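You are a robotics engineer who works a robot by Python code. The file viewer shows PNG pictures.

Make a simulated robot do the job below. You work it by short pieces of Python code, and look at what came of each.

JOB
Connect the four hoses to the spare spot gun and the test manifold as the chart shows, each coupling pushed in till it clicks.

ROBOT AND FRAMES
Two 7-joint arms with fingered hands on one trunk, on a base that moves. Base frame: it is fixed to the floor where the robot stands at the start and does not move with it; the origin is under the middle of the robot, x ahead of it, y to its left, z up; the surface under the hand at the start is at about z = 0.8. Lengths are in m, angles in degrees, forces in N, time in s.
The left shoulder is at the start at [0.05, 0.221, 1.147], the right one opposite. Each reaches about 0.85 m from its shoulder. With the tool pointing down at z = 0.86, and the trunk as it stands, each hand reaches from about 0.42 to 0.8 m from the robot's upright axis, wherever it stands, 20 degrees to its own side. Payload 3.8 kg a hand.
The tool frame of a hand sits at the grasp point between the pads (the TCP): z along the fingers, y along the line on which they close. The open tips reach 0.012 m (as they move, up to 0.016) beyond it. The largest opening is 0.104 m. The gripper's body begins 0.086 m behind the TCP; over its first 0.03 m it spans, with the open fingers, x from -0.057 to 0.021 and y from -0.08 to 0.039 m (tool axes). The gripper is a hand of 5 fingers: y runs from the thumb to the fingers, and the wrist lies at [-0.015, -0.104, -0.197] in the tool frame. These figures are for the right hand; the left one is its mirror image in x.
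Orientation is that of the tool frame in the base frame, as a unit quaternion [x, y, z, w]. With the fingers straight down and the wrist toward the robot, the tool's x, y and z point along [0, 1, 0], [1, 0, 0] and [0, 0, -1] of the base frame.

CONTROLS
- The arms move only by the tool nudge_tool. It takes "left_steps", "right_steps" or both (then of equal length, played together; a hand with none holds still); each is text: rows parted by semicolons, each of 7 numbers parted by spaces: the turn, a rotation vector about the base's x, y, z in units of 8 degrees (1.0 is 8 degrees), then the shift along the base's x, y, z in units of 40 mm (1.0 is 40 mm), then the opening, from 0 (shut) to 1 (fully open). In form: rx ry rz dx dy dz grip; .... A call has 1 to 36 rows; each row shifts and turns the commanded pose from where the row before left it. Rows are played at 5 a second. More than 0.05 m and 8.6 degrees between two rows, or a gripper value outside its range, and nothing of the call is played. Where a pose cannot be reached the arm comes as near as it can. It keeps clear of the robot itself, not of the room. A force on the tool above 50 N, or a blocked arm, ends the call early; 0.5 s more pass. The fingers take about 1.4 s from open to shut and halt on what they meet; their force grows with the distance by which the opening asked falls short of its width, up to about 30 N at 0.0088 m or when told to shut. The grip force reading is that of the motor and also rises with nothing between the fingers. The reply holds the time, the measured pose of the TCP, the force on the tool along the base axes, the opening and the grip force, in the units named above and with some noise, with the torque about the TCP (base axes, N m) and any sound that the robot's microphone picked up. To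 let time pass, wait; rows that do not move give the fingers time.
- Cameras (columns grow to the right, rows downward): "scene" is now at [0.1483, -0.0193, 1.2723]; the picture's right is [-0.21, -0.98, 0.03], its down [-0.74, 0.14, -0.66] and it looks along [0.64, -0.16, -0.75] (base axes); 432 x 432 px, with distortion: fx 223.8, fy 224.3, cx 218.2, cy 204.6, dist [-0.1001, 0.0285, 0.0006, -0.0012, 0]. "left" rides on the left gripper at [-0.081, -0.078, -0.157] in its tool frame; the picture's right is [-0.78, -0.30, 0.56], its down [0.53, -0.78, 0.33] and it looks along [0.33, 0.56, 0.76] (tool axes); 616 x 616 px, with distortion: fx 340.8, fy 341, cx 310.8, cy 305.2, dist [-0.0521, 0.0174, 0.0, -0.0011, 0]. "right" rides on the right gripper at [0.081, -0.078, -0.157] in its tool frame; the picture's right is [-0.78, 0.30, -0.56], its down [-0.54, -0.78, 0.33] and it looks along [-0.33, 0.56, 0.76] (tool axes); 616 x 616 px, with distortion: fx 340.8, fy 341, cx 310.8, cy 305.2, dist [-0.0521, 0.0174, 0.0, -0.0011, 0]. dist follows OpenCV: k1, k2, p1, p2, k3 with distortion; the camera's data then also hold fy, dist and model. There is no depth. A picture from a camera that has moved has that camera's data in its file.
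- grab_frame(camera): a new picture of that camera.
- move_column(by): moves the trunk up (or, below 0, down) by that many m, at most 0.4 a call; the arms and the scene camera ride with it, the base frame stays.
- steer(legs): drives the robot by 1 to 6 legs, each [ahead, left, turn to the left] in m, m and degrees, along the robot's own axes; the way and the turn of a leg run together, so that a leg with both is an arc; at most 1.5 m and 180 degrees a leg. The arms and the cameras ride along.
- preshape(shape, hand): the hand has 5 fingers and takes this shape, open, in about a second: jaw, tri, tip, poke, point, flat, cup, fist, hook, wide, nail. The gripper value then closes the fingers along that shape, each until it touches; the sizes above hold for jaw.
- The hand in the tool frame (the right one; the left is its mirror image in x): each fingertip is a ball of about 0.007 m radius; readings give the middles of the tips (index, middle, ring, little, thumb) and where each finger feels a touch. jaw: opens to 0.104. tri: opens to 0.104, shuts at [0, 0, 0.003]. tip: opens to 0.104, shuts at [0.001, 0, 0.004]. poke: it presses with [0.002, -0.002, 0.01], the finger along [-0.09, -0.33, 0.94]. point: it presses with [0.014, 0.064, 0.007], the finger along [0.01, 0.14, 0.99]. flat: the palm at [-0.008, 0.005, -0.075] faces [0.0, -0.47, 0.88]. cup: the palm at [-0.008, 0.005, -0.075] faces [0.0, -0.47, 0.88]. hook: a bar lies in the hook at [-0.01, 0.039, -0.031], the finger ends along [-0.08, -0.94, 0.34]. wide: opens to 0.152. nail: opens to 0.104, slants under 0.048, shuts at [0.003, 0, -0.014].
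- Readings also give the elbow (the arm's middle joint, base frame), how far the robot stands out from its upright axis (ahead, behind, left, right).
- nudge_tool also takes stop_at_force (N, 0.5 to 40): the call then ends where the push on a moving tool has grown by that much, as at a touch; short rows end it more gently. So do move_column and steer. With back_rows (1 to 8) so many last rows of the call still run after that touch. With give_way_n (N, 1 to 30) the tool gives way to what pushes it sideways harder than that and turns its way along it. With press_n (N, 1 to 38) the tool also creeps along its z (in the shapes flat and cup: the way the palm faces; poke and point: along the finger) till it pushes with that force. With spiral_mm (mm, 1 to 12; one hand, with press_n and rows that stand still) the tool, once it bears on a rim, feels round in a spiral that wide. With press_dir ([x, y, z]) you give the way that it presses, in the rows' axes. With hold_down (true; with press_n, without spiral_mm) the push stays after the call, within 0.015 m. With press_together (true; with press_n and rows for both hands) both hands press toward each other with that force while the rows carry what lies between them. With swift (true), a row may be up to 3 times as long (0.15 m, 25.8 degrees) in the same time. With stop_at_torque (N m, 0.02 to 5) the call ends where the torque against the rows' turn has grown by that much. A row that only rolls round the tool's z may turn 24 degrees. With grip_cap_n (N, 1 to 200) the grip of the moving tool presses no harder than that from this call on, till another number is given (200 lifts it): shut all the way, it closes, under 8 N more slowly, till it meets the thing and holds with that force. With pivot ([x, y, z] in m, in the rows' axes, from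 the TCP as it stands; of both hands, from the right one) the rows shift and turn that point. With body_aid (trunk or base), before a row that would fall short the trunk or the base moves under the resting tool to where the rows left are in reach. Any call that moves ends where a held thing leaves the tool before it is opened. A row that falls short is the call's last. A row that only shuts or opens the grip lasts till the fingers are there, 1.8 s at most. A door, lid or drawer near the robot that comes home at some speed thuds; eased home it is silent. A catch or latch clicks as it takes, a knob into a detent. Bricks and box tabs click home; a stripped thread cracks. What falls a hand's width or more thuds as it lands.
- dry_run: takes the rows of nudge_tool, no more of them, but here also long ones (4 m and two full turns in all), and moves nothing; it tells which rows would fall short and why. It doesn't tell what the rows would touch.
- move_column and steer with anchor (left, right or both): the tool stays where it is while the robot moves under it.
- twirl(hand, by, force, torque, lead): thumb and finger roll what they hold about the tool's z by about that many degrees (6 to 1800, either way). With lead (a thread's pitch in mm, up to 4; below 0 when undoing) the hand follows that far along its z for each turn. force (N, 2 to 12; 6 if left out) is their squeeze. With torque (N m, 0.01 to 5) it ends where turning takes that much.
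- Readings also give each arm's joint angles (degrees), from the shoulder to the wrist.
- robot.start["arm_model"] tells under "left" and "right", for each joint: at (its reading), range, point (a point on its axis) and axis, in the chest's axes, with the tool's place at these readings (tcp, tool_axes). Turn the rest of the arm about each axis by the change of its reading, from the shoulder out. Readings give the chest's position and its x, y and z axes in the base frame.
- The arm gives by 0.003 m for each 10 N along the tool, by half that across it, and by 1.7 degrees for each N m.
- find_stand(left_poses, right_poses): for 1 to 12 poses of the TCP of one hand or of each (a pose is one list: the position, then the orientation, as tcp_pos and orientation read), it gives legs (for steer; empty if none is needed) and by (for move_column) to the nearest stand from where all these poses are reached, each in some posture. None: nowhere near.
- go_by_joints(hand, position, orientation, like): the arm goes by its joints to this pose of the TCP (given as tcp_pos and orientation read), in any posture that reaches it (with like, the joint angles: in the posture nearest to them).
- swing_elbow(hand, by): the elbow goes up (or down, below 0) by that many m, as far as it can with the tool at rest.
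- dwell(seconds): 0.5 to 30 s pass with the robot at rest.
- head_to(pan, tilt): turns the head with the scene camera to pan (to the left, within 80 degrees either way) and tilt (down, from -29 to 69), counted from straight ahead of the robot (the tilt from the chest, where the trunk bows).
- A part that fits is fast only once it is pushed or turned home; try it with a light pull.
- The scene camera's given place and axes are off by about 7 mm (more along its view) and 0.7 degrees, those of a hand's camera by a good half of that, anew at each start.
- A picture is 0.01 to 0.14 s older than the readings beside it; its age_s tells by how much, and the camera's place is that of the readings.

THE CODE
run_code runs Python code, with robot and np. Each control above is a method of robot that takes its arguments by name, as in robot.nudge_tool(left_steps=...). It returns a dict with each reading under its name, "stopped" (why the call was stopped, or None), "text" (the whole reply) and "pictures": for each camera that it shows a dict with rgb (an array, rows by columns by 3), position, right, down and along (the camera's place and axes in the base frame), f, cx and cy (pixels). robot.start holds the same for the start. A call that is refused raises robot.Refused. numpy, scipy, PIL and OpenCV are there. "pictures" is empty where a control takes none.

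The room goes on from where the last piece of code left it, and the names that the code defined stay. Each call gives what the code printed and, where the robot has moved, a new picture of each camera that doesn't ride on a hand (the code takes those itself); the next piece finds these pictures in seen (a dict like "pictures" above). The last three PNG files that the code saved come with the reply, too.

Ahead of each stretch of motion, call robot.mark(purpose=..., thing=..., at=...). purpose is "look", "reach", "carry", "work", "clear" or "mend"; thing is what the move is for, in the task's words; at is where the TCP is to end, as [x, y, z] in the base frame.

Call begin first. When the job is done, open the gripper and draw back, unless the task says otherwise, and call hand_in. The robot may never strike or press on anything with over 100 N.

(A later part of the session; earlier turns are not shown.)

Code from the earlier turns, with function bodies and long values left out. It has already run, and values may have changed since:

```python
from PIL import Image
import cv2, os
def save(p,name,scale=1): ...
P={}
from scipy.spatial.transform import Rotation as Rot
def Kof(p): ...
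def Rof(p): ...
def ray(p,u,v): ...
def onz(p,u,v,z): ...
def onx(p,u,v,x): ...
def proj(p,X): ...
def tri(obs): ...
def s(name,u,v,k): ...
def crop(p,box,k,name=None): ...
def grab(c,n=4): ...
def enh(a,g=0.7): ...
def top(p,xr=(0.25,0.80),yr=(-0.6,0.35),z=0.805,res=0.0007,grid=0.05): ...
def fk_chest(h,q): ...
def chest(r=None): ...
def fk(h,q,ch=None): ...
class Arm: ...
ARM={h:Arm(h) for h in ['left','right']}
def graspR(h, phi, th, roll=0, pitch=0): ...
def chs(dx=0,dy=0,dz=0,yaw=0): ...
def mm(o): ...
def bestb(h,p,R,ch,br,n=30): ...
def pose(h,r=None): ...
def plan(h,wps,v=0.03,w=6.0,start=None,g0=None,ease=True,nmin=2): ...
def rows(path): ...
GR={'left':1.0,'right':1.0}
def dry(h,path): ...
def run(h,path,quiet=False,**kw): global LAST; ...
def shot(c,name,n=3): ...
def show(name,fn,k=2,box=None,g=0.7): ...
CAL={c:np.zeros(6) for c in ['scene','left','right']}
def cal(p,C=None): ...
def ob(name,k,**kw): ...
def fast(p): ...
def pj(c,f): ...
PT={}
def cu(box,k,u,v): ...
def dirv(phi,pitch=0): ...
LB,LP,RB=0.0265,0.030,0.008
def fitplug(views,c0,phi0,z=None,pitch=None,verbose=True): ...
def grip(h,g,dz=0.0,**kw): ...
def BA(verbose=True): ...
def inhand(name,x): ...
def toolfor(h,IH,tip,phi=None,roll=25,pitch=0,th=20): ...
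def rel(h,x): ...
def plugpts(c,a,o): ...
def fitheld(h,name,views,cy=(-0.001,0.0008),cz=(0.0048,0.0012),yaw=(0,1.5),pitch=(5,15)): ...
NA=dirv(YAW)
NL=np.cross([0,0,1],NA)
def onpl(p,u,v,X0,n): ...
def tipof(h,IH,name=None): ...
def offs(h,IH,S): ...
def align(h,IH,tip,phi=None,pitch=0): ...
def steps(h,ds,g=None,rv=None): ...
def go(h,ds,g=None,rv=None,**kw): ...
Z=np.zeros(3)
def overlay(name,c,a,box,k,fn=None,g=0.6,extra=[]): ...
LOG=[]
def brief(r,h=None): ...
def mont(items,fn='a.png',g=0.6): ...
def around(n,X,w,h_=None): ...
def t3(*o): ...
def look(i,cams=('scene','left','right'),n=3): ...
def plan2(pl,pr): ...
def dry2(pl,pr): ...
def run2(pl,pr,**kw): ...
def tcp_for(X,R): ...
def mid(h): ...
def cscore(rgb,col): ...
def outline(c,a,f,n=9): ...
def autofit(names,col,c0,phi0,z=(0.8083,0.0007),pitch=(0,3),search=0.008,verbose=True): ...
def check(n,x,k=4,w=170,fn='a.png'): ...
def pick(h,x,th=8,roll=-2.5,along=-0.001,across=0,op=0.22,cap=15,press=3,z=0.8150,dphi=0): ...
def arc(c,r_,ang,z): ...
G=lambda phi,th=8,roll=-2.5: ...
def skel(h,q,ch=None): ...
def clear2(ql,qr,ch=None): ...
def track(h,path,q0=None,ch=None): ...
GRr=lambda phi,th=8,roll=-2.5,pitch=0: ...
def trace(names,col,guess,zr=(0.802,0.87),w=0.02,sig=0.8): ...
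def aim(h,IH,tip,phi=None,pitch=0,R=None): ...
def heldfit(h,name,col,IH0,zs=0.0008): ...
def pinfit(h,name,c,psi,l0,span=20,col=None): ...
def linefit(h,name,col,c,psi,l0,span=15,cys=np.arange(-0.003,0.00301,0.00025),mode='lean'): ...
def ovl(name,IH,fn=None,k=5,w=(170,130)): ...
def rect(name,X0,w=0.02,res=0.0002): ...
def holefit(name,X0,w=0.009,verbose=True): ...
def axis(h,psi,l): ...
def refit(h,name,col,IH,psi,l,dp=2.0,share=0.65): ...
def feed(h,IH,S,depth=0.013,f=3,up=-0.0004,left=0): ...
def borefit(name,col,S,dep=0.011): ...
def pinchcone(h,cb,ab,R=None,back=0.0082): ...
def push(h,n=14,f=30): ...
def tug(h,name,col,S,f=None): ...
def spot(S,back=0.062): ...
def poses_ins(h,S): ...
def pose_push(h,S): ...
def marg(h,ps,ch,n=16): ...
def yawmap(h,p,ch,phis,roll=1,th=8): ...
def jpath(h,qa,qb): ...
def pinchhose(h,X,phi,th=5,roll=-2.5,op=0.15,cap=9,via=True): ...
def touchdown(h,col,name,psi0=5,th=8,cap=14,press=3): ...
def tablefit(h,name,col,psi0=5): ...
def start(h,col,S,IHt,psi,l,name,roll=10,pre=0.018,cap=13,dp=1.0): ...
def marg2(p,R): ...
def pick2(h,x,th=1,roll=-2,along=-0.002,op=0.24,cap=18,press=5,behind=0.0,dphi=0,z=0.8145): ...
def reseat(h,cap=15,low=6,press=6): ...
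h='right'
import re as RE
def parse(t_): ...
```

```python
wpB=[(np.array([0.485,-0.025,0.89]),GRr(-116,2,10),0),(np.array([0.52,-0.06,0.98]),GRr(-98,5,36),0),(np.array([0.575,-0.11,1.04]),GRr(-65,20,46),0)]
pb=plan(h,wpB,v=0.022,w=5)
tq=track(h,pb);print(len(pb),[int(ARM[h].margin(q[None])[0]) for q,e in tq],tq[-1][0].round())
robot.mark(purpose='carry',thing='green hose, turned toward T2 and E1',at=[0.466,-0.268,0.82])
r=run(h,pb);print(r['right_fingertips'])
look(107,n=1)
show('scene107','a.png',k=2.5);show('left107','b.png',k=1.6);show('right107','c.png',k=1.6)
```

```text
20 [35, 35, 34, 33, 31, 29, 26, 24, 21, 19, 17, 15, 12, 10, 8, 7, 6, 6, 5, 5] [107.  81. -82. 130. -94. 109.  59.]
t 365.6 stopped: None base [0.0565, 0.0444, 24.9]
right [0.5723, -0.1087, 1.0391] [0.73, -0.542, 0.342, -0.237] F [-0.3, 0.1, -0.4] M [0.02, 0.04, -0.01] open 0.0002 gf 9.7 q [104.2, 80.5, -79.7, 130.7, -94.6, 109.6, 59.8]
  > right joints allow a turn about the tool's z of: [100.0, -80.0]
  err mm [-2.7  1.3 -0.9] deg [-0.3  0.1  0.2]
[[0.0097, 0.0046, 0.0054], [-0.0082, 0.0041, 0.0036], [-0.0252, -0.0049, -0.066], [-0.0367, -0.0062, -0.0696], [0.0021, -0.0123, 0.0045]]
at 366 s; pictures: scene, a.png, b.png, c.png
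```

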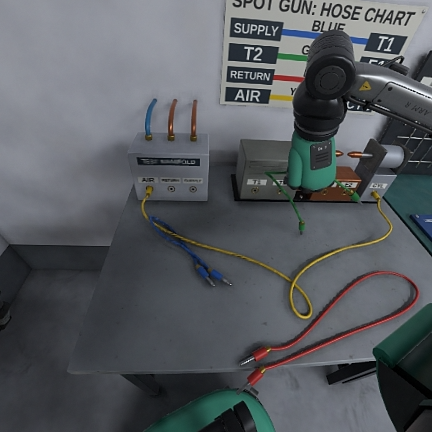

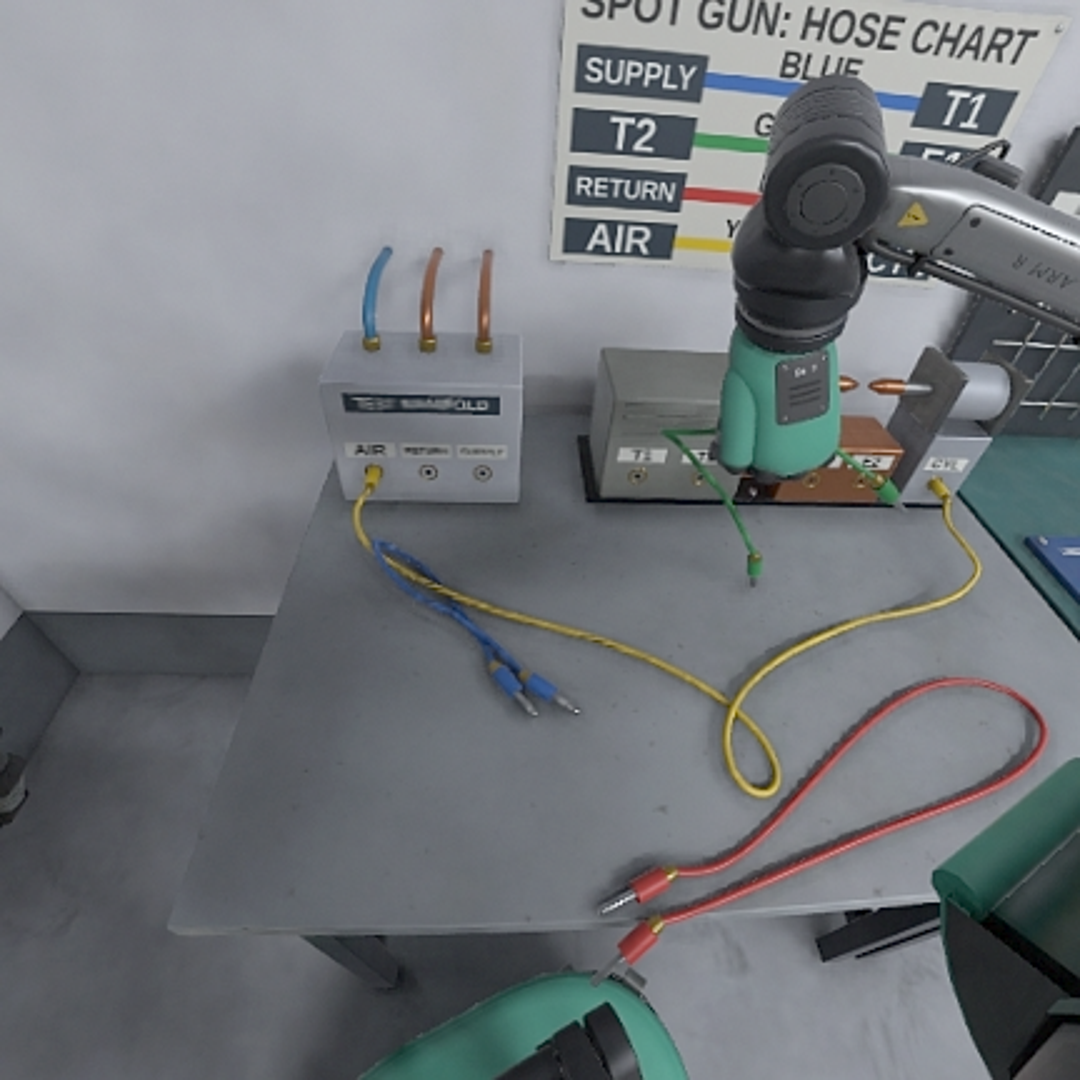

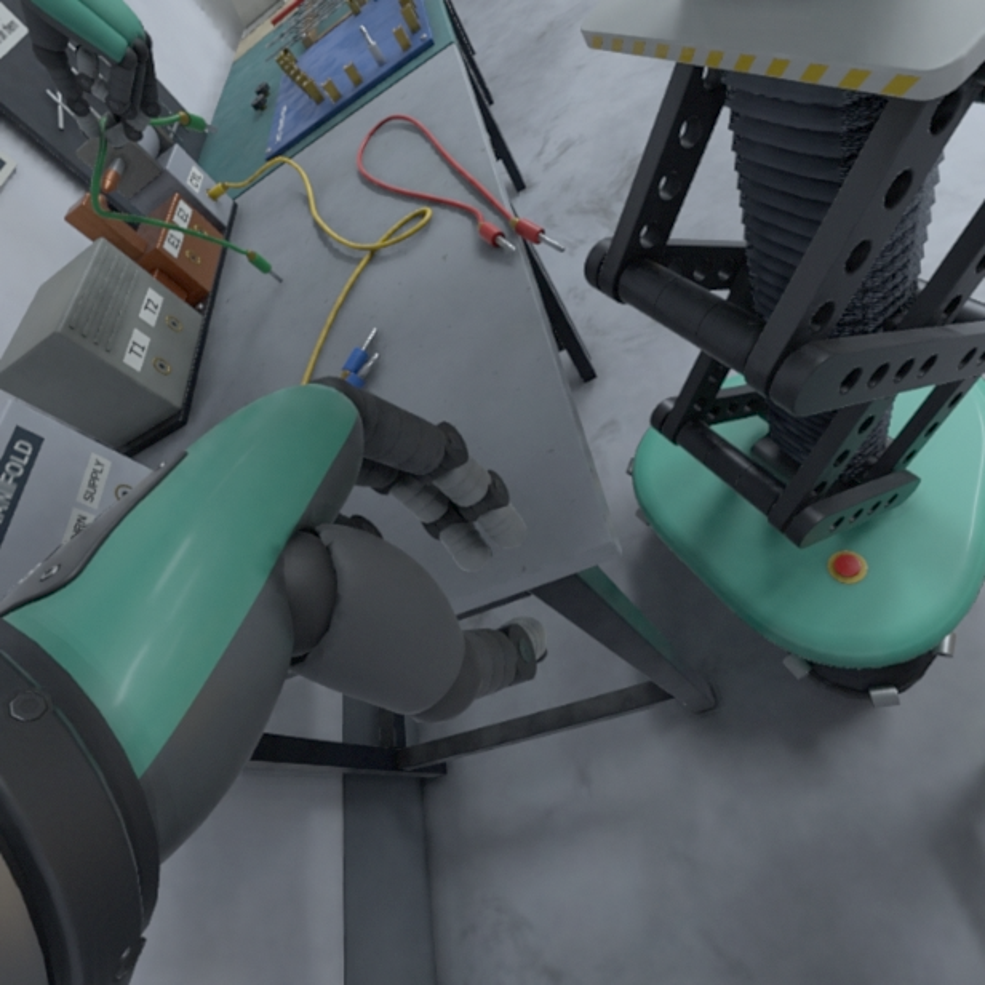

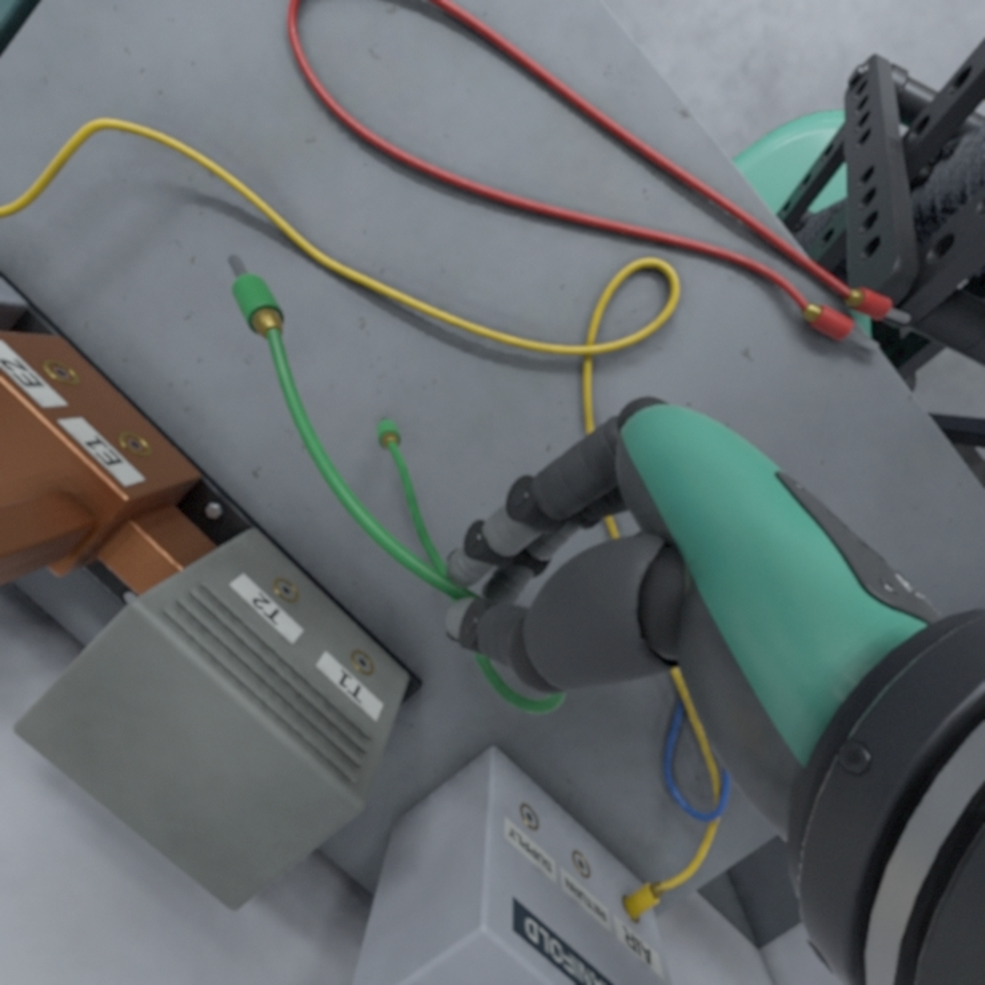

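```python
def T3(obs): 
    X,e=tri([(cal(P[n]),u/k-0.5+0.5/k,v/k-0.5+0.5/k) for n,u,v,k in obs]);return X.round(4),(e*1e3).round(1)
print('g2 body',T3([('scene107',888,491,2.5),('left107',197,123,1.6),('right107',255,298,1.6)]))
print('g2 tip',T3([('scene107',903,508,2.5),('left107',212,130,1.6),('right107',234,257,1.6)]))
print('g1 body',T3([('scene107',754,570,2.5),('left107',260,263,1.6),('right107',388,430,1.6)]))
print('g1 tip',T3([('scene107',753,585,2.5),('left107',282,280,1.6)]))
print('apex',T3([('scene107',668,434,2.5),('left107',99,210,1.6),('right107',545,706,1.6)]))
```

```text
g2 body (array([ 0.58  , -0.2625,  0.975 ]), array([1.1, 0.9, 0.8]))
g2 tip (array([ 0.5812, -0.2888,  0.9558]), array([0.8, 3.7, 3. ]))
g1 body (array([ 0.6089, -0.1884,  0.8372]), array([3.6, 3.9, 1.4]))
g1 tip (array([ 0.6135, -0.1992,  0.8017]), array([0.4, 0.4]))
apex (array([ 0.5989, -0.0472,  1.011 ]), array([5.8, 4.2, 3.7]))
at 366 s; pictures: none, as the robot has not moved
```

```python
wpC=[(np.array([0.575,-0.18,1.05]),GRr(-35,28,36),0),(np.array([0.55,-0.235,1.03]),GRr(-8,26,22),0),(np.array([0.505,-0.255,0.94]),GRr(-6,14,14),0),(np.array([0.478,-0.262,0.86]),GRr(-6,6,8),0)]
pc_=plan(h,wpC,v=0.022,w=5)
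tq=track(h,pc_);print(len(pc_),[int(ARM[h].margin(q[None])[0]) for q,e in tq],max(e for q,e in tq),tq[-1][0].round())
r=dry(h,pc_)
if 'every row' in r['text']:
    r=run(h,pc_);print(r['right_fingertips'])
    look(108,n=1)
    show('scene108','a.png',k=2.5);show('left108','b.png',k=1.6);show('right108','c.png',k=1.6)
```

```text
26 [5, 5, 4, 4, 4, 3, 3, 3, 3, 4, 4, 5, 6, 6, 5, 4, 3, 2, 2, 2, 2, 2, 2, 3, 4, 4] 0.00017542076929699197 [  87.  110. -100.  139. -121.   98.  -25.]
dry 25 rows: every row is in reach
right fingertips at the last pose, as now bent (base frame): [[0.488, -0.267, 0.855], [0.47, -0.264, 0.855], [0.446, -0.263, 0.923], [0.434, -0.26, 0.926], [0.482, -0.25, 0.858]]
t 371.2 stopped: None base [0.0565, 0.0444, 24.9]
right [0.4784, -0.2615, 0.8594] [0.995, -0.058, 0.054, -0.066] F [0.0, -0.4, -0.5] M [-0.01, 0.02, -0.03] open 0.0002 gf 9.6 q [83.4, 109.8, -95.8, 139.2, -119.3, 97.6, -24.3]
  > right joints allow a turn about the tool's z of: [260.0, -10.0]
  err mm [ 0.4  0.5 -0.6] deg [-0.1  0.2 -0.2]
[[0.0101, 0.0042, 0.0051], [-0.0082, 0.0041, 0.0036], [-0.0252, -0.0049, -0.066], [-0.0367, -0.0062, -0.0696], [0.0021, -0.0123, 0.0045]]
at 371 s; pictures: scene, a.png, b.png, c.png
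```

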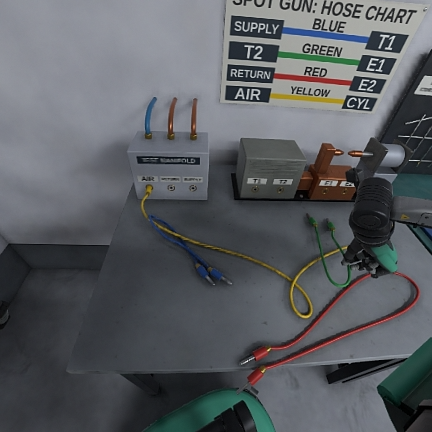

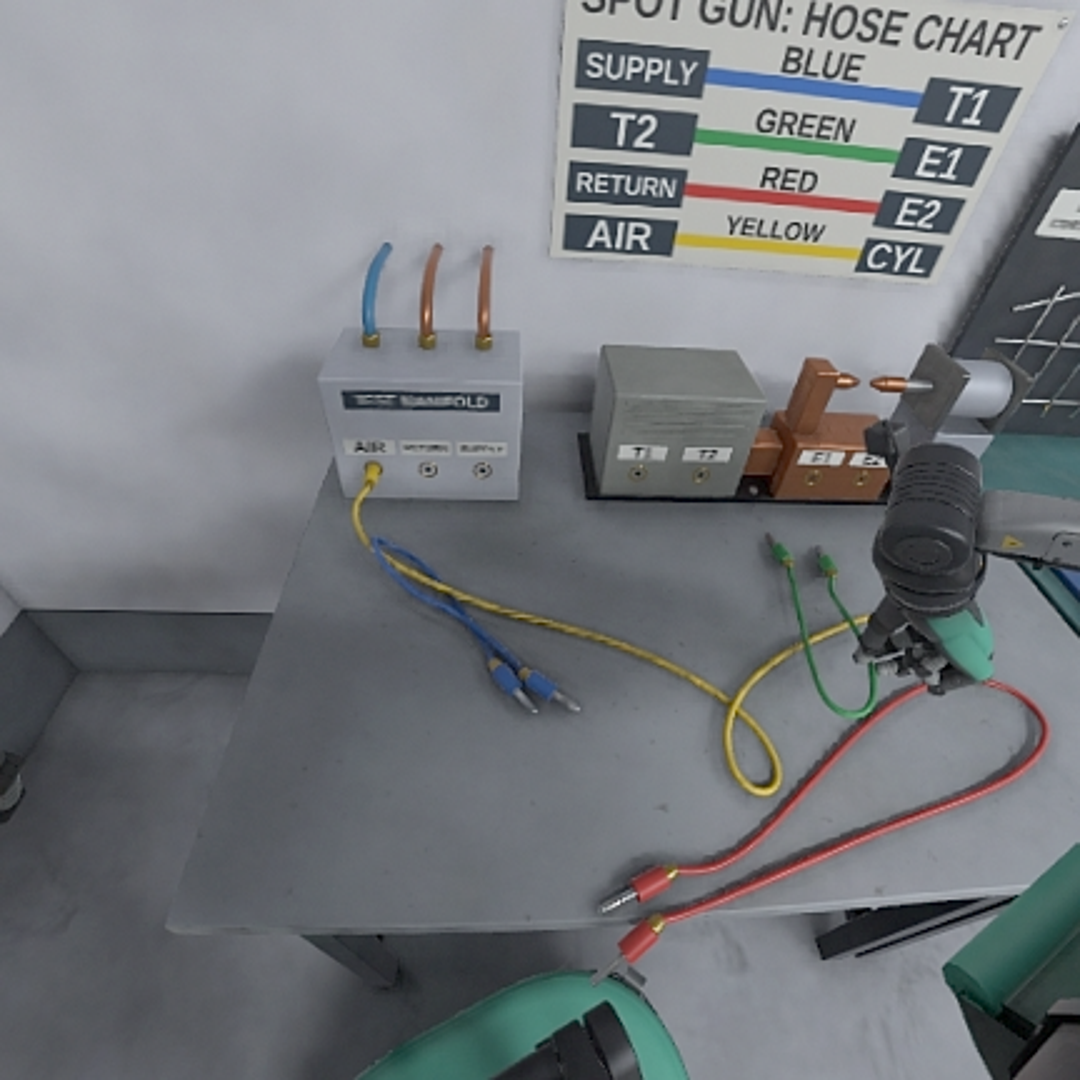

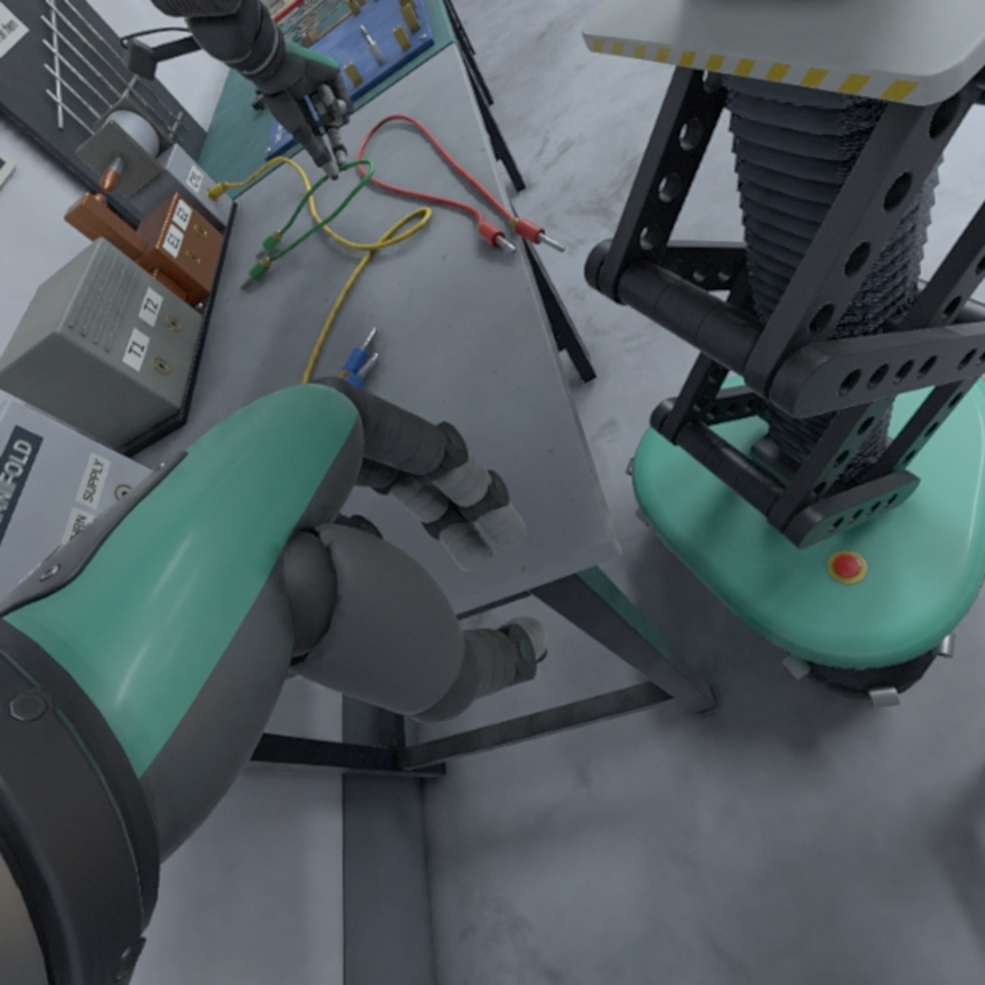

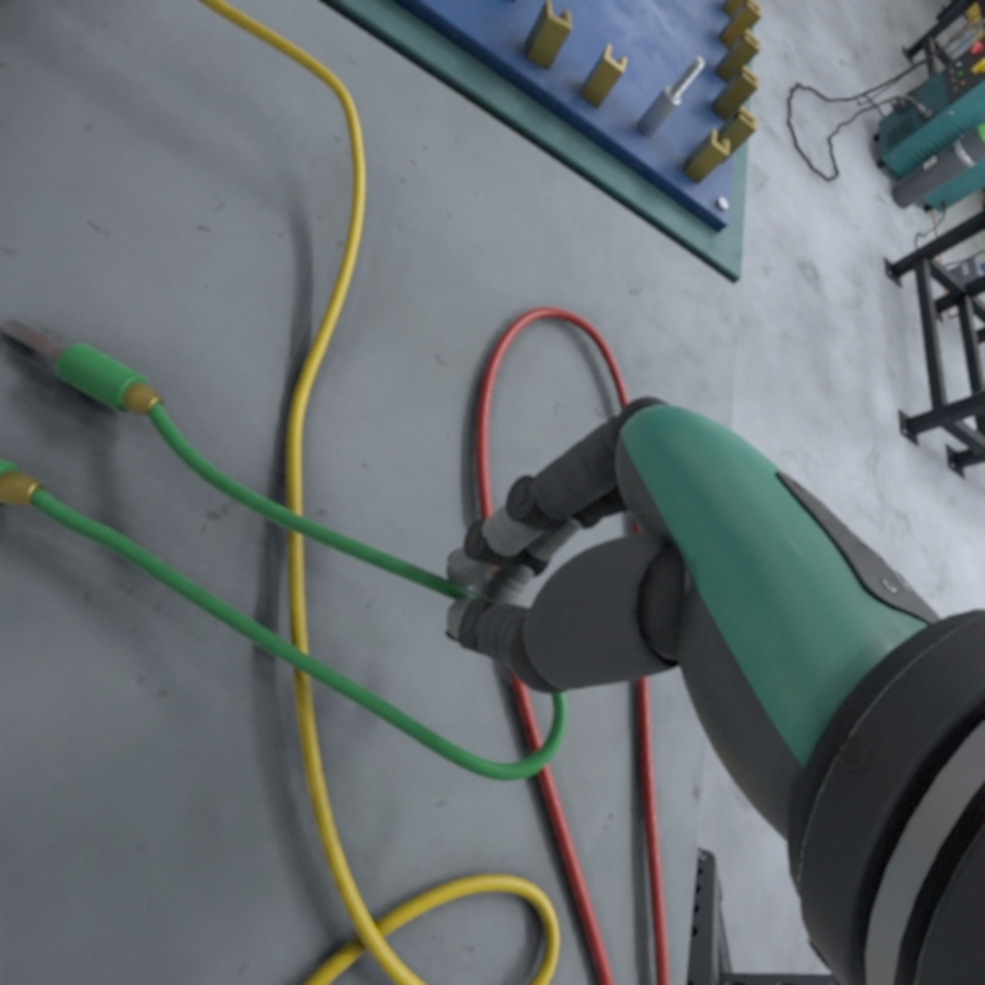

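```python
print('g2',T3([('scene108',826,563,2.5),('left108',271,242,1.6),('right108',98,376,1.6)]))
print('g1',T3([('scene108',780,553,2.5),('left108',258,270,1.6)]))
print('apex',T3([('scene108',853,714,2.5),('left108',371,168,1.6),('right108',540,762,1.6)]))
pd_=plan(h,[(np.array([0.476,-0.26,0.822]),GRr(-3,3,2),0)],v=0.014,w=4)
r=run(h,pd_)
robot.mark(purpose='clear',thing='green hose',at=[0.49,-0.255,0.855])
r=robot.nudge_tool(right_steps=steps(h,[Z],0.2));GR[h]=0.2
r=run(h,plan(h,[(np.array([0.485,-0.257,0.85]),GRr(-2,3,4),0.24),(np.array([0.55,-0.245,0.865]),GRr(3,2,4),0.24)],v=0.02,w=5))
look(109)
show('scene109','a.png',k=2.5);show('left109','b.png',k=1.6);show('right109','c.png',k=1.6)
```

```text
g2 (array([ 0.6367, -0.2928,  0.8123]), array([0.9, 0.4, 1.2]))
g1 (array([ 0.6525, -0.2394,  0.8118]), array([0.8, 0.8]))
apex (array([ 0.4308, -0.2166,  0.8494]), array([5.9, 0.5, 5.9]))
t 372.6 stopped: None base [0.0565, 0.0444, 24.9]
right [0.4752, -0.2609, 0.8212] [0.999, -0.026, 0.028, -0.019] F [-0.3, 0.1, 0.2] M [-0.02, 0.0, -0.02] open 0.0002 gf 10.1 q [78.2, 101.8, -99.2, 135.4, -124.9, 98.3, -22.0]
  > right joints allow a turn about the tool's z of: [270.0, -30.0]
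  err mm [-0.8 -0.9 -0.8] deg [ 0.3 -0.2  0.1]
t 375.2 stopped: None base [0.0565, 0.0444, 24.9]
right [0.552, -0.245, 0.8667] [0.999, 0.026, 0.015, -0.034] F [0.0, 0.7, 0.0] M [-0.02, 0.04, -0.02] open 0.0251 gf 0.1 q [81.8, 95.1, -89.2, 125.0, -118.9, 102.5, -36.7]
  > right joints allow a turn about the tool's z of: [240.0, -100.0]
  err mm [2.  0.  1.7] deg [-0.2  0.2  0.1]
at 375 s; pictures: scene, a.png, b.png, c.png
```

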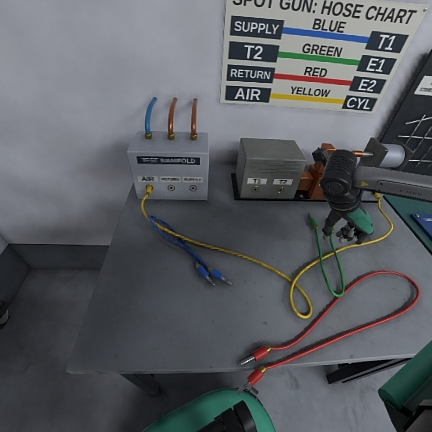

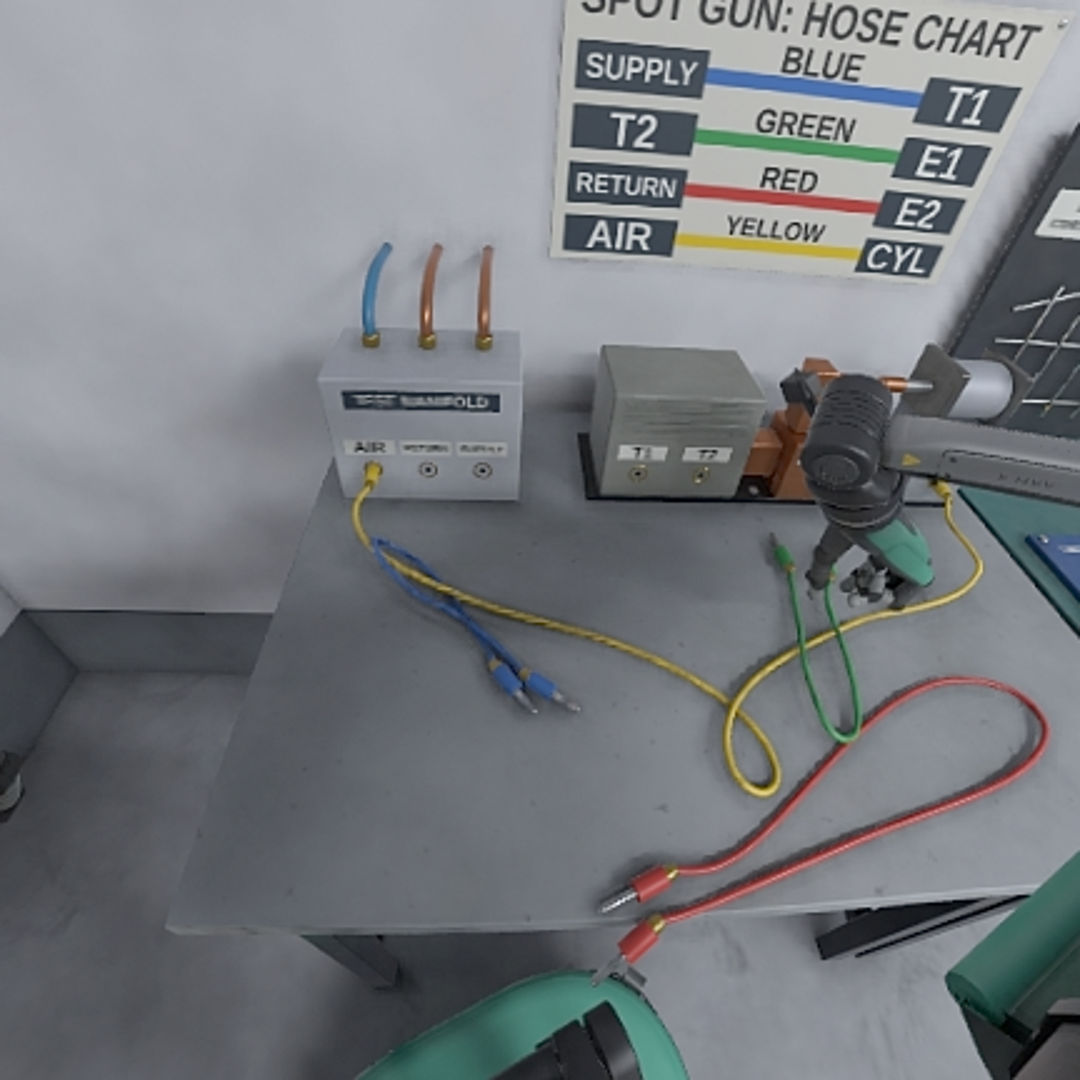

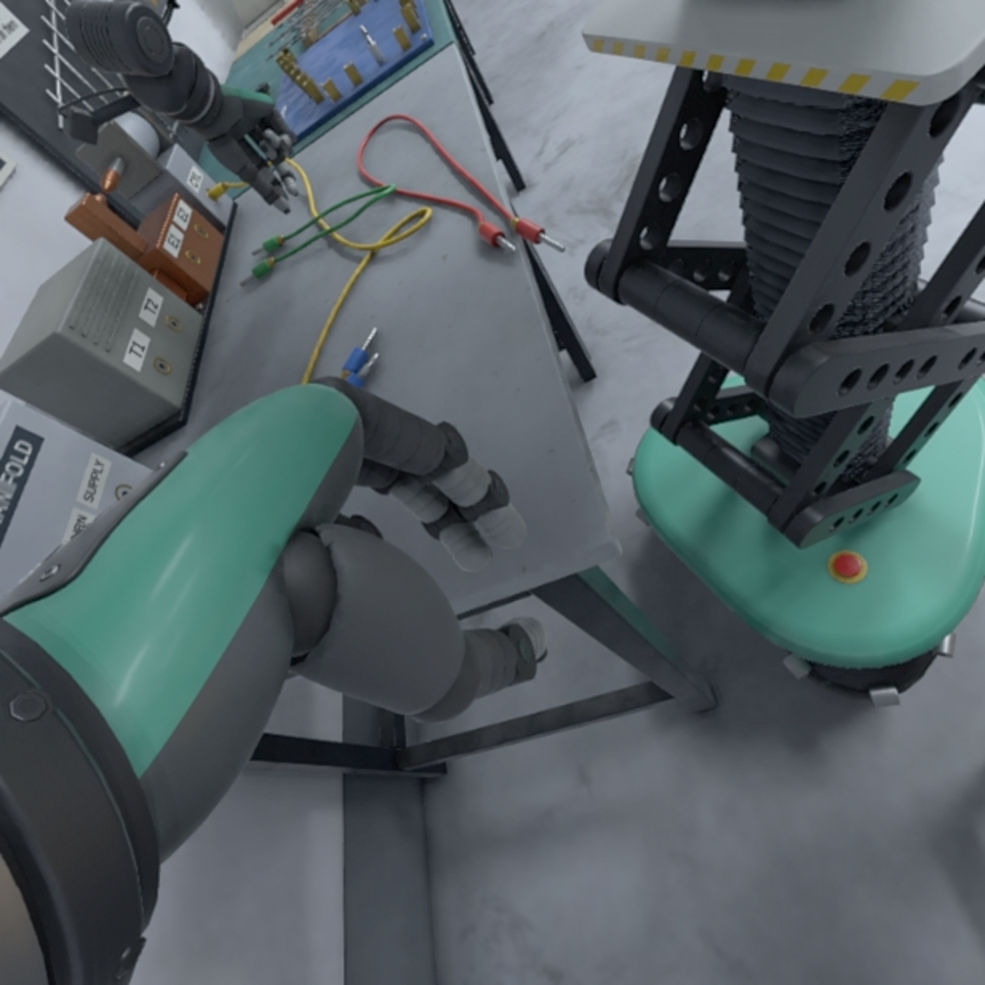

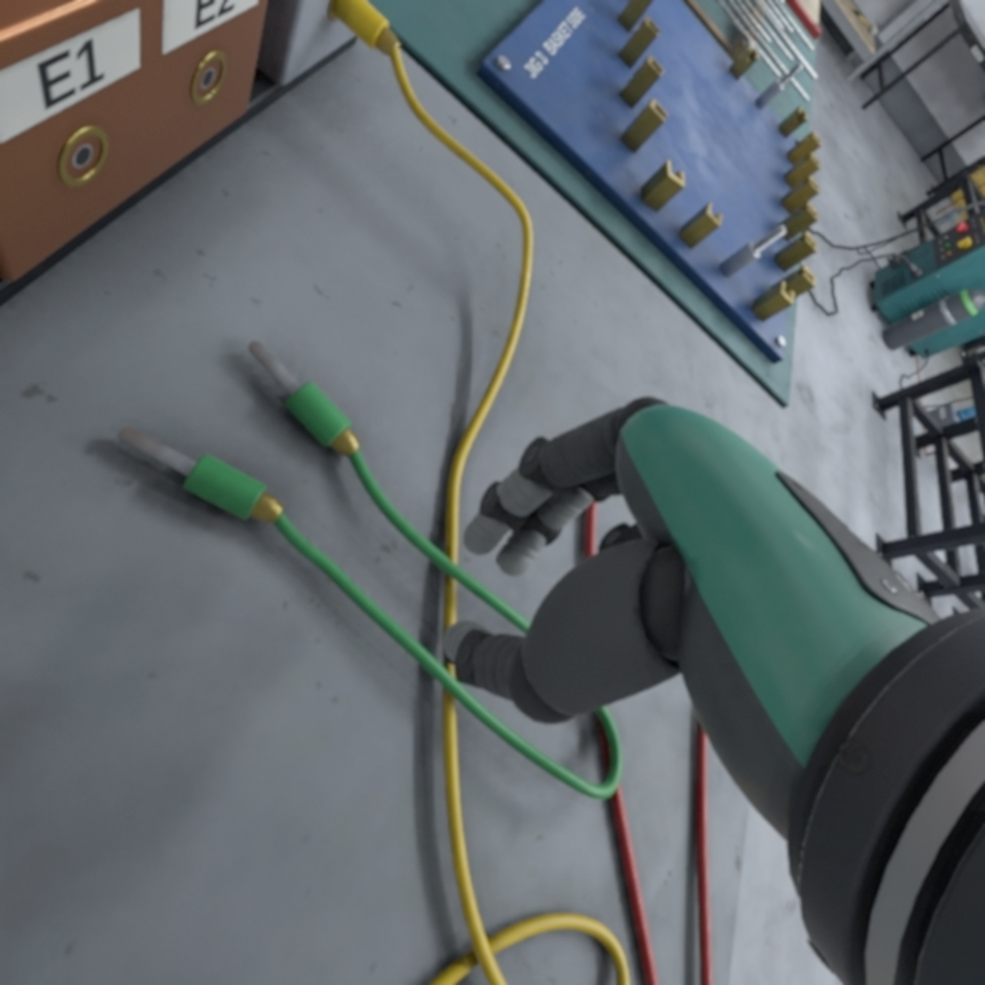

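```python
xg2=autofit(['right109','left109'],'green',[0.637,-0.29,0.8083],-15);xg1=autofit(['right109','scene109','left109'],'green',[0.652,-0.238,0.8083],5)
a_=check('right109',xg2,k=5,w=120);b_=check('right109',xg1,k=5,w=120)
im=Image.new('RGB',(1200,980));im.paste(a_,(0,0));im.paste(b_,(600,0))
for i,S in enumerate(('E1','E2')):
    I,X_,uv=rect('right109',PT[S],0.016,0.00007);I=enh(I);c_=I.shape[0]//2;I=np.ascontiguousarray(I);cv2.drawMarker(I,(c_,c_),(255,0,0),cv2.MARKER_CROSS,30,1);im.paste(Image.fromarray(I),(i*600,490))
im.save('a.png');print(PT)
```

```text
auto [ 0.6364 -0.2945  0.8087] phi -12.8 pitch 0.5 score 46.4
auto [ 0.6479 -0.2436  0.8093] phi 4.9 pitch -0.1 score 71.8
{'AIR': array([0.7336, 0.2468, 0.8474]), 'RETURN': array([0.735 , 0.1816, 0.8484]), 'SUPPLY': array([0.7373, 0.1164, 0.8483]), 'T1': array([ 0.7433, -0.073 ,  0.8487]), 'T2': array([ 0.747 , -0.153 ,  0.8483]), 'E1': array([ 0.7517, -0.3029,  0.8482]), 'E2': array([ 0.7535, -0.3725,  0.849 ]), 'CYL': array([ 0.7574, -0.4829,  0.848 ]), 'g1': array([0.6945, 0.0683, 0.8082]), 'g2': array([0.6784, 0.032 , 0.8078]), 'y1': array([0.6346, 0.2276, 0.8074]), 'y2': array([0.5998, 0.2468, 0.8075]), 'b1': array([0.3606, 0.1383, 0.8081]), 'b2': array([0.3633, 0.0984, 0.8082]), 'corner': array([0.2813, 0.3108, 0.7929]), 'r1': array([ 0.3693, -0.0426,  0.8081]), 'r2': array([ 0.331 , -0.052 ,  0.8079]), 'b1b': array([0.4028, 0.1944, 0.8084]), 'b2b': array([0.406 , 0.1602, 0.8084]), 'g1c': array([0.6431, 0.028 , 0.8106]), 'g2c': array([0.5906, 0.0003, 0.8096]), 'b1c': array([0.3462, 0.1946, 0.8083]), 'b2c': array([0.3702, 0.1608, 0.8083]), 'r1c': array([0.3971, 0.0006, 0.8083])}
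at 375 s; pictures: a.png
```

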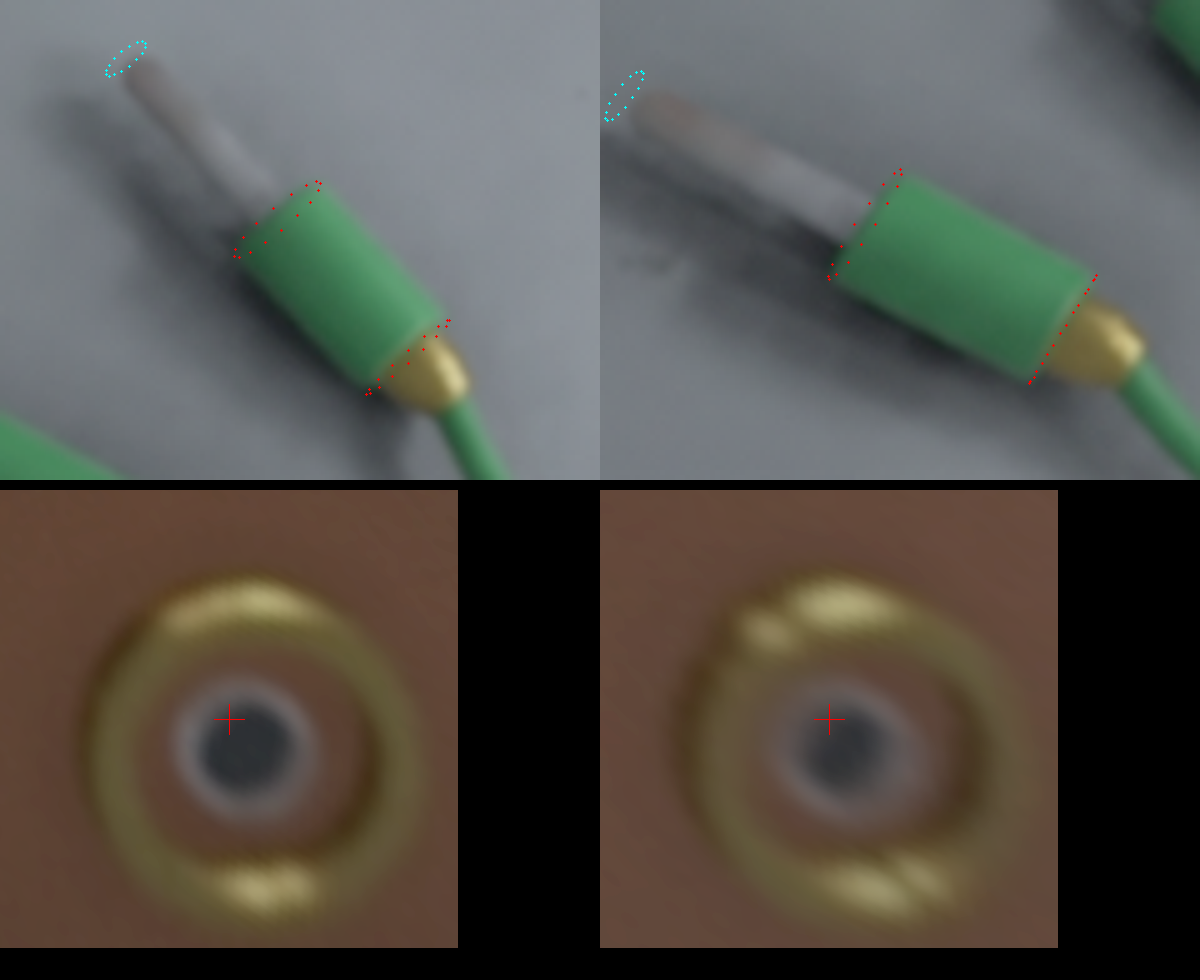

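```python
def behind(x,names,col,ds=(0.028,0.035,0.043,0.052,0.07),zr=(0.802,0.83)):
    a=dirv(x[3]);H=trace(names,col,[(*(x[:2]-a[:2]*d),x[3]) for d in ds],w=0.014,zr=zr);print('heading',np.degrees(np.arctan2(*(H[0]-H[3])[[1,0]])).round(1));return H
H=behind(xg2,['right109','left109'],'green')
H2=behind(xg2,['right109','right108'],'green')
H1=behind(xg1,['right109','left109','scene109'],'green')
print(CAL,LB,LP,RB,NA,NL)
for n in P:
    if n.startswith('right') or n.startswith('left'):
        p=cal(P[n]);o=[]
        for S in ('RETURN','SUPPLY','T1','T2','E1','E2'):
            d=PT[S]-p['position'];L=np.linalg.norm(d);u,v=proj(p,PT[S])[0]
            if d@p['along']>0.5*L and 8<u<608 and 8<v<608 and d@NA/L>0.3 and L<0.45: o.append('%s(%.2f,%.2f)'%(S,L,d@NA/L))
        if o and int(RE.findall(r'\d+',n)[0])>60: print(n,*o)
```

```text
[ 0.6098 -0.2852  0.8095] 0.83
[ 0.6035 -0.2817  0.81  ] 0.82
[ 0.5964 -0.2768  0.8115] 0.8
[ 0.5879 -0.2736  0.8125] 0.79
[ 0.5707 -0.268   0.815 ] 0.65
heading -27.8
[ 0.609  -0.2887  0.802 ] 0.89
[ 0.6027 -0.2848  0.802 ] 0.89
[ 0.5954 -0.2811  0.802 ] 0.89
[ 0.5868 -0.2783  0.802 ] 0.88
[ 0.5692 -0.2743  0.802 ] 0.87
heading -25.1
[ 0.6197 -0.2429  0.8085] 0.73
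[ 0.6125 -0.2407  0.809 ] 0.69
[ 0.6039 -0.2338  0.829 ] 0.76
[ 0.5952 -0.2381  0.8085] 0.83
[ 0.577  -0.2361  0.807 ] 0.67
heading -10.9
{'scene': array([-0.002 ,  0.0019,  0.0123, -0.0014,  0.0065,  0.0043]), 'left': array([-0.0004,  0.0027,  0.004 ,  0.0026,  0.0058,  0.0057]), 'right': array([-0.0002, -0.0021, -0.0068,  0.0001,  0.0101, -0.0045])} 0.0265 0.03 0.008 [0.9993 0.0366 0.    ] [-0.0366  0.9993  0.    ]
right70 E2(0.14,0.38)
right77 E2(0.24,0.52)
right78 E2(0.23,0.51)
right79 E2(0.23,0.45)
right80 E2(0.22,0.41)
right81 E2(0.23,0.44)
left84 RETURN(0.43,0.81) SUPPLY(0.40,0.86) T1(0.39,0.88) T2(0.42,0.83)
right94 T1(0.14,0.31)
right95 T1(0.14,0.31)
right105 RETURN(0.41,0.72) SUPPLY(0.37,0.79)
right107 T1(0.45,0.52) T2(0.44,0.53)
right109 E1(0.26,0.46) E2(0.30,0.39)
at 375 s; pictures: none, as the robot has not moved
```

```python
PT['E1']=PT['E1']-NA*0.0007;PT['E2']=PT['E2']-NA*0.0007
robot.mark(purpose='reach',thing='green hose coupling for E1',at=[0.634,-0.294,0.813])
r=pick2('right',xg2,th=1,roll=-2,along=-0.002,op=0.24,cap=15,press=5)
shot('right','right110',2);shot('left','left110',2)
IHt,psi,l=tablefit('right','right110','green',psi0=0)
ovl('right110',IHt,'a.png');print(r['right_fingertips'],r.get('right_touch'))
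```

```text
stop None err [ 2.7  0.8 -1. ] F [-0.2, 0.0, 0.3]
t 380.8 stopped: None base [0.0565, 0.0444, 24.9]
right [0.6362, -0.2935, 0.8109] [0.994, -0.109, 0.01, 0.016] F [-0.3, 0.5, 5.1] M [0.08, -0.04, -0.01] open 0.0125 gf 14.5 q [76.7, 78.5, -89.4, 92.7, -119.1, 101.0, -35.0]
  > left_mean force: [0.07, -0.02, 0.1]
  > right_mean force: [-0.06, 0.21, 2.73]
  > right_touch: [[0.0092, 0.0072, 0.0044], [-0.0093, 0.0081, 0.003], -, -, [0.0011, -0.0103, 0.0047]]
  > right joints allow a turn about the tool's z of: [220.0, -110.0]
tips along/across/up [[8.9, -10.7, -1.1], [-8.0, -12.4, -1.8], [0.0, 14.1, -0.6]]
auto [ 0.6396 -0.2938  0.8085] phi -8.4 pitch 0.0 score 15.2
  line right110: centre y -0.5 yaw -4.2 lean 1.2 score 1.22
  centre [ 3.3 -0.5  2.5]
[[0.0092, 0.0116, 0.0039], [-0.0077, 0.0132, 0.0042], [-0.0253, -0.0077, -0.0624], [-0.0362, -0.0083, -0.0684], [0.0005, -0.0132, 0.0024]] [[0.0092, 0.0072, 0.0044], [-0.0093, 0.0081, 0.003], None, None, [0.0011, -0.0103, 0.0047]]
at 381 s; pictures: scene, a.png
```

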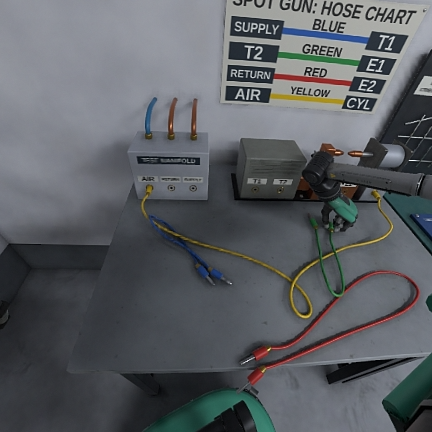

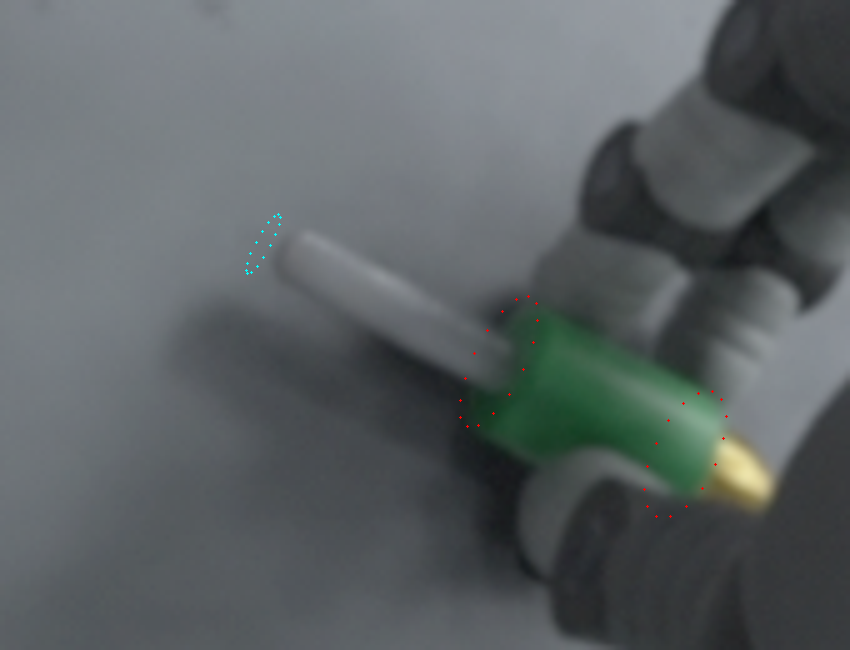

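```python
IHt=(IHt[0]-IHt[1]*0.0017,IHt[1])
def start2(h,col,S,IHt,psi,l,name,roll=3,pre=0.018,cap=15,dp=1.0,lift=0.014):
    tp,tR=pose(h);IHp=(IHt[0],axis(h,psi,l-dp));sg=1 if h=='right' else -1
    p,R=aim(h,IHp,PT[S]-NA*pre,R=Rot.from_rotvec(NA*np.radians(roll*sg)).as_matrix()@tR)
    robot.mark(purpose='carry',thing=col+' hose coupling to '+S,at=(p+NA*(pre+0.01)).tolist())
    r=run(h,plan(h,[(tp+[0,0,lift]+(p-tp)*[0.12,0.12,0],tR,0),(p,R,0)],v=0.014,w=5),grip_cap_n=cap);print(r[h+'_fingertips'],r.get(h+'_touch'))
    if r['stopped']: return None
    shot(h,name+'a',1);IH,psi2,l2=refit(h,name+'a',col,IHt,psi,l,dp=dp);offs(h,IH,S)
    if abs(l2-l)<13:
        r=feed(h,IH,S);print(r[h+'_fingertips'])
    shot(h,name+'b',1);return IH
IH=start2('right','green','E1',IHt,psi,l,'right111',roll=4,pre=0.016)
shot('left','left111',1)
if IH is not None:
    a_=ovl('right111a',IH,None,k=4);b_=ovl('right111b',IH,None,k=4)
    im=Image.new('RGB',(1360,520+560));im.paste(a_,(0,0));im.paste(b_,(680,0))
    tp,tR=pose('right');im.paste(overlay('left111',tp+tR@IH[0],tR@IH[1],around('left111',PT['E1']-NA*0.02,70,56),10),(0,520));im.save('a.png')
```

```text
t 382.6 stopped: None base [0.0565, 0.0444, 24.9]
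right [0.6895, -0.3043, 0.8494] [1.0, -0.023, 0.0, -0.015] F [-0.9, -0.2, -1.5] M [0.02, -0.02, 0.0] open 0.0116 gf 14.6 q [80.8, 77.3, -86.0, 84.5, -121.2, 97.9, -54.0]
  > right_touch: [[0.0094, 0.0068, 0.0043], [-0.0083, 0.0076, 0.0049], -, -, [0.0005, -0.0084, 0.0029]]
  > right joints allow a turn about the tool's z of: [80.0, -100.0]
  err mm [-0.7  1.3 -1.2] deg [-0.4  0.1 -0.6]
[[0.0092, 0.0116, 0.0039], [-0.0077, 0.0132, 0.0042], [-0.0253, -0.0046, -0.0651], [-0.0373, -0.0049, -0.0708], [0.0005, -0.0132, 0.0024]] [[0.0094, 0.0068, 0.0043], [-0.0083, 0.0076, 0.0049], None, None, [0.0005, -0.0084, 0.0029]]
  line right111a: centre y 0.6 yaw -4.2 lean 0.2 score 1.07
  -> lean 0.5 yaw -4.0
tip vs socket: along -16.7 left -0.3 up -1.6  yaw -0.7 pitch -0.5
t 384.8 stopped: stopped in row 7 (right hand): the force on the tool changed by as much as was asked; the commanded pose now lies on the row's line, as far along as the tool got base [0.0566, 0.0445, 24.9]
right [0.7172, -0.3049, 0.8501] [1.0, -0.012, 0.006, -0.016] F [-0.5, 1.8, 0.8] M [0.07, -0.02, 0.06] open 0.0117 gf 15.1 q [81.2, 73.3, -85.4, 77.5, -122.5, 96.2, -57.7]
  > right_touch: [[0.0072, 0.0072, 0.0028], [-0.0088, 0.009, 0.0036], -, -, [-0.0002, -0.0082, 0.0026]]
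  > right joints allow a turn about the tool's z of: [60.0, -100.0]
  > stopped in row 7 (right hand): the force on the tool changed by as much as was asked; the commanded pose now lies on the row's line, as far along as the tool got
  EXTRA {'stopped in row 7 (right hand)': "the force on the tool changed by as much as was asked; the commanded pose now lies on the row's line, as far along as the tool got"}
  err mm [-2.  -1.4 -0.1] deg [ 0.1 -0.2  0.5]
tip vs socket: along 11.0 left -0.9 up -0.3  yaw 0.5 pitch 0.3
[[0.0086, 0.0115, 0.004], [-0.0077, 0.0132, 0.0042], [-0.0249, -0.0037, -0.0665], [-0.0373, -0.0049, -0.0708], [-0.0015, -0.0131, 0.0014]]
at 385 s; pictures: scene, a.png
```

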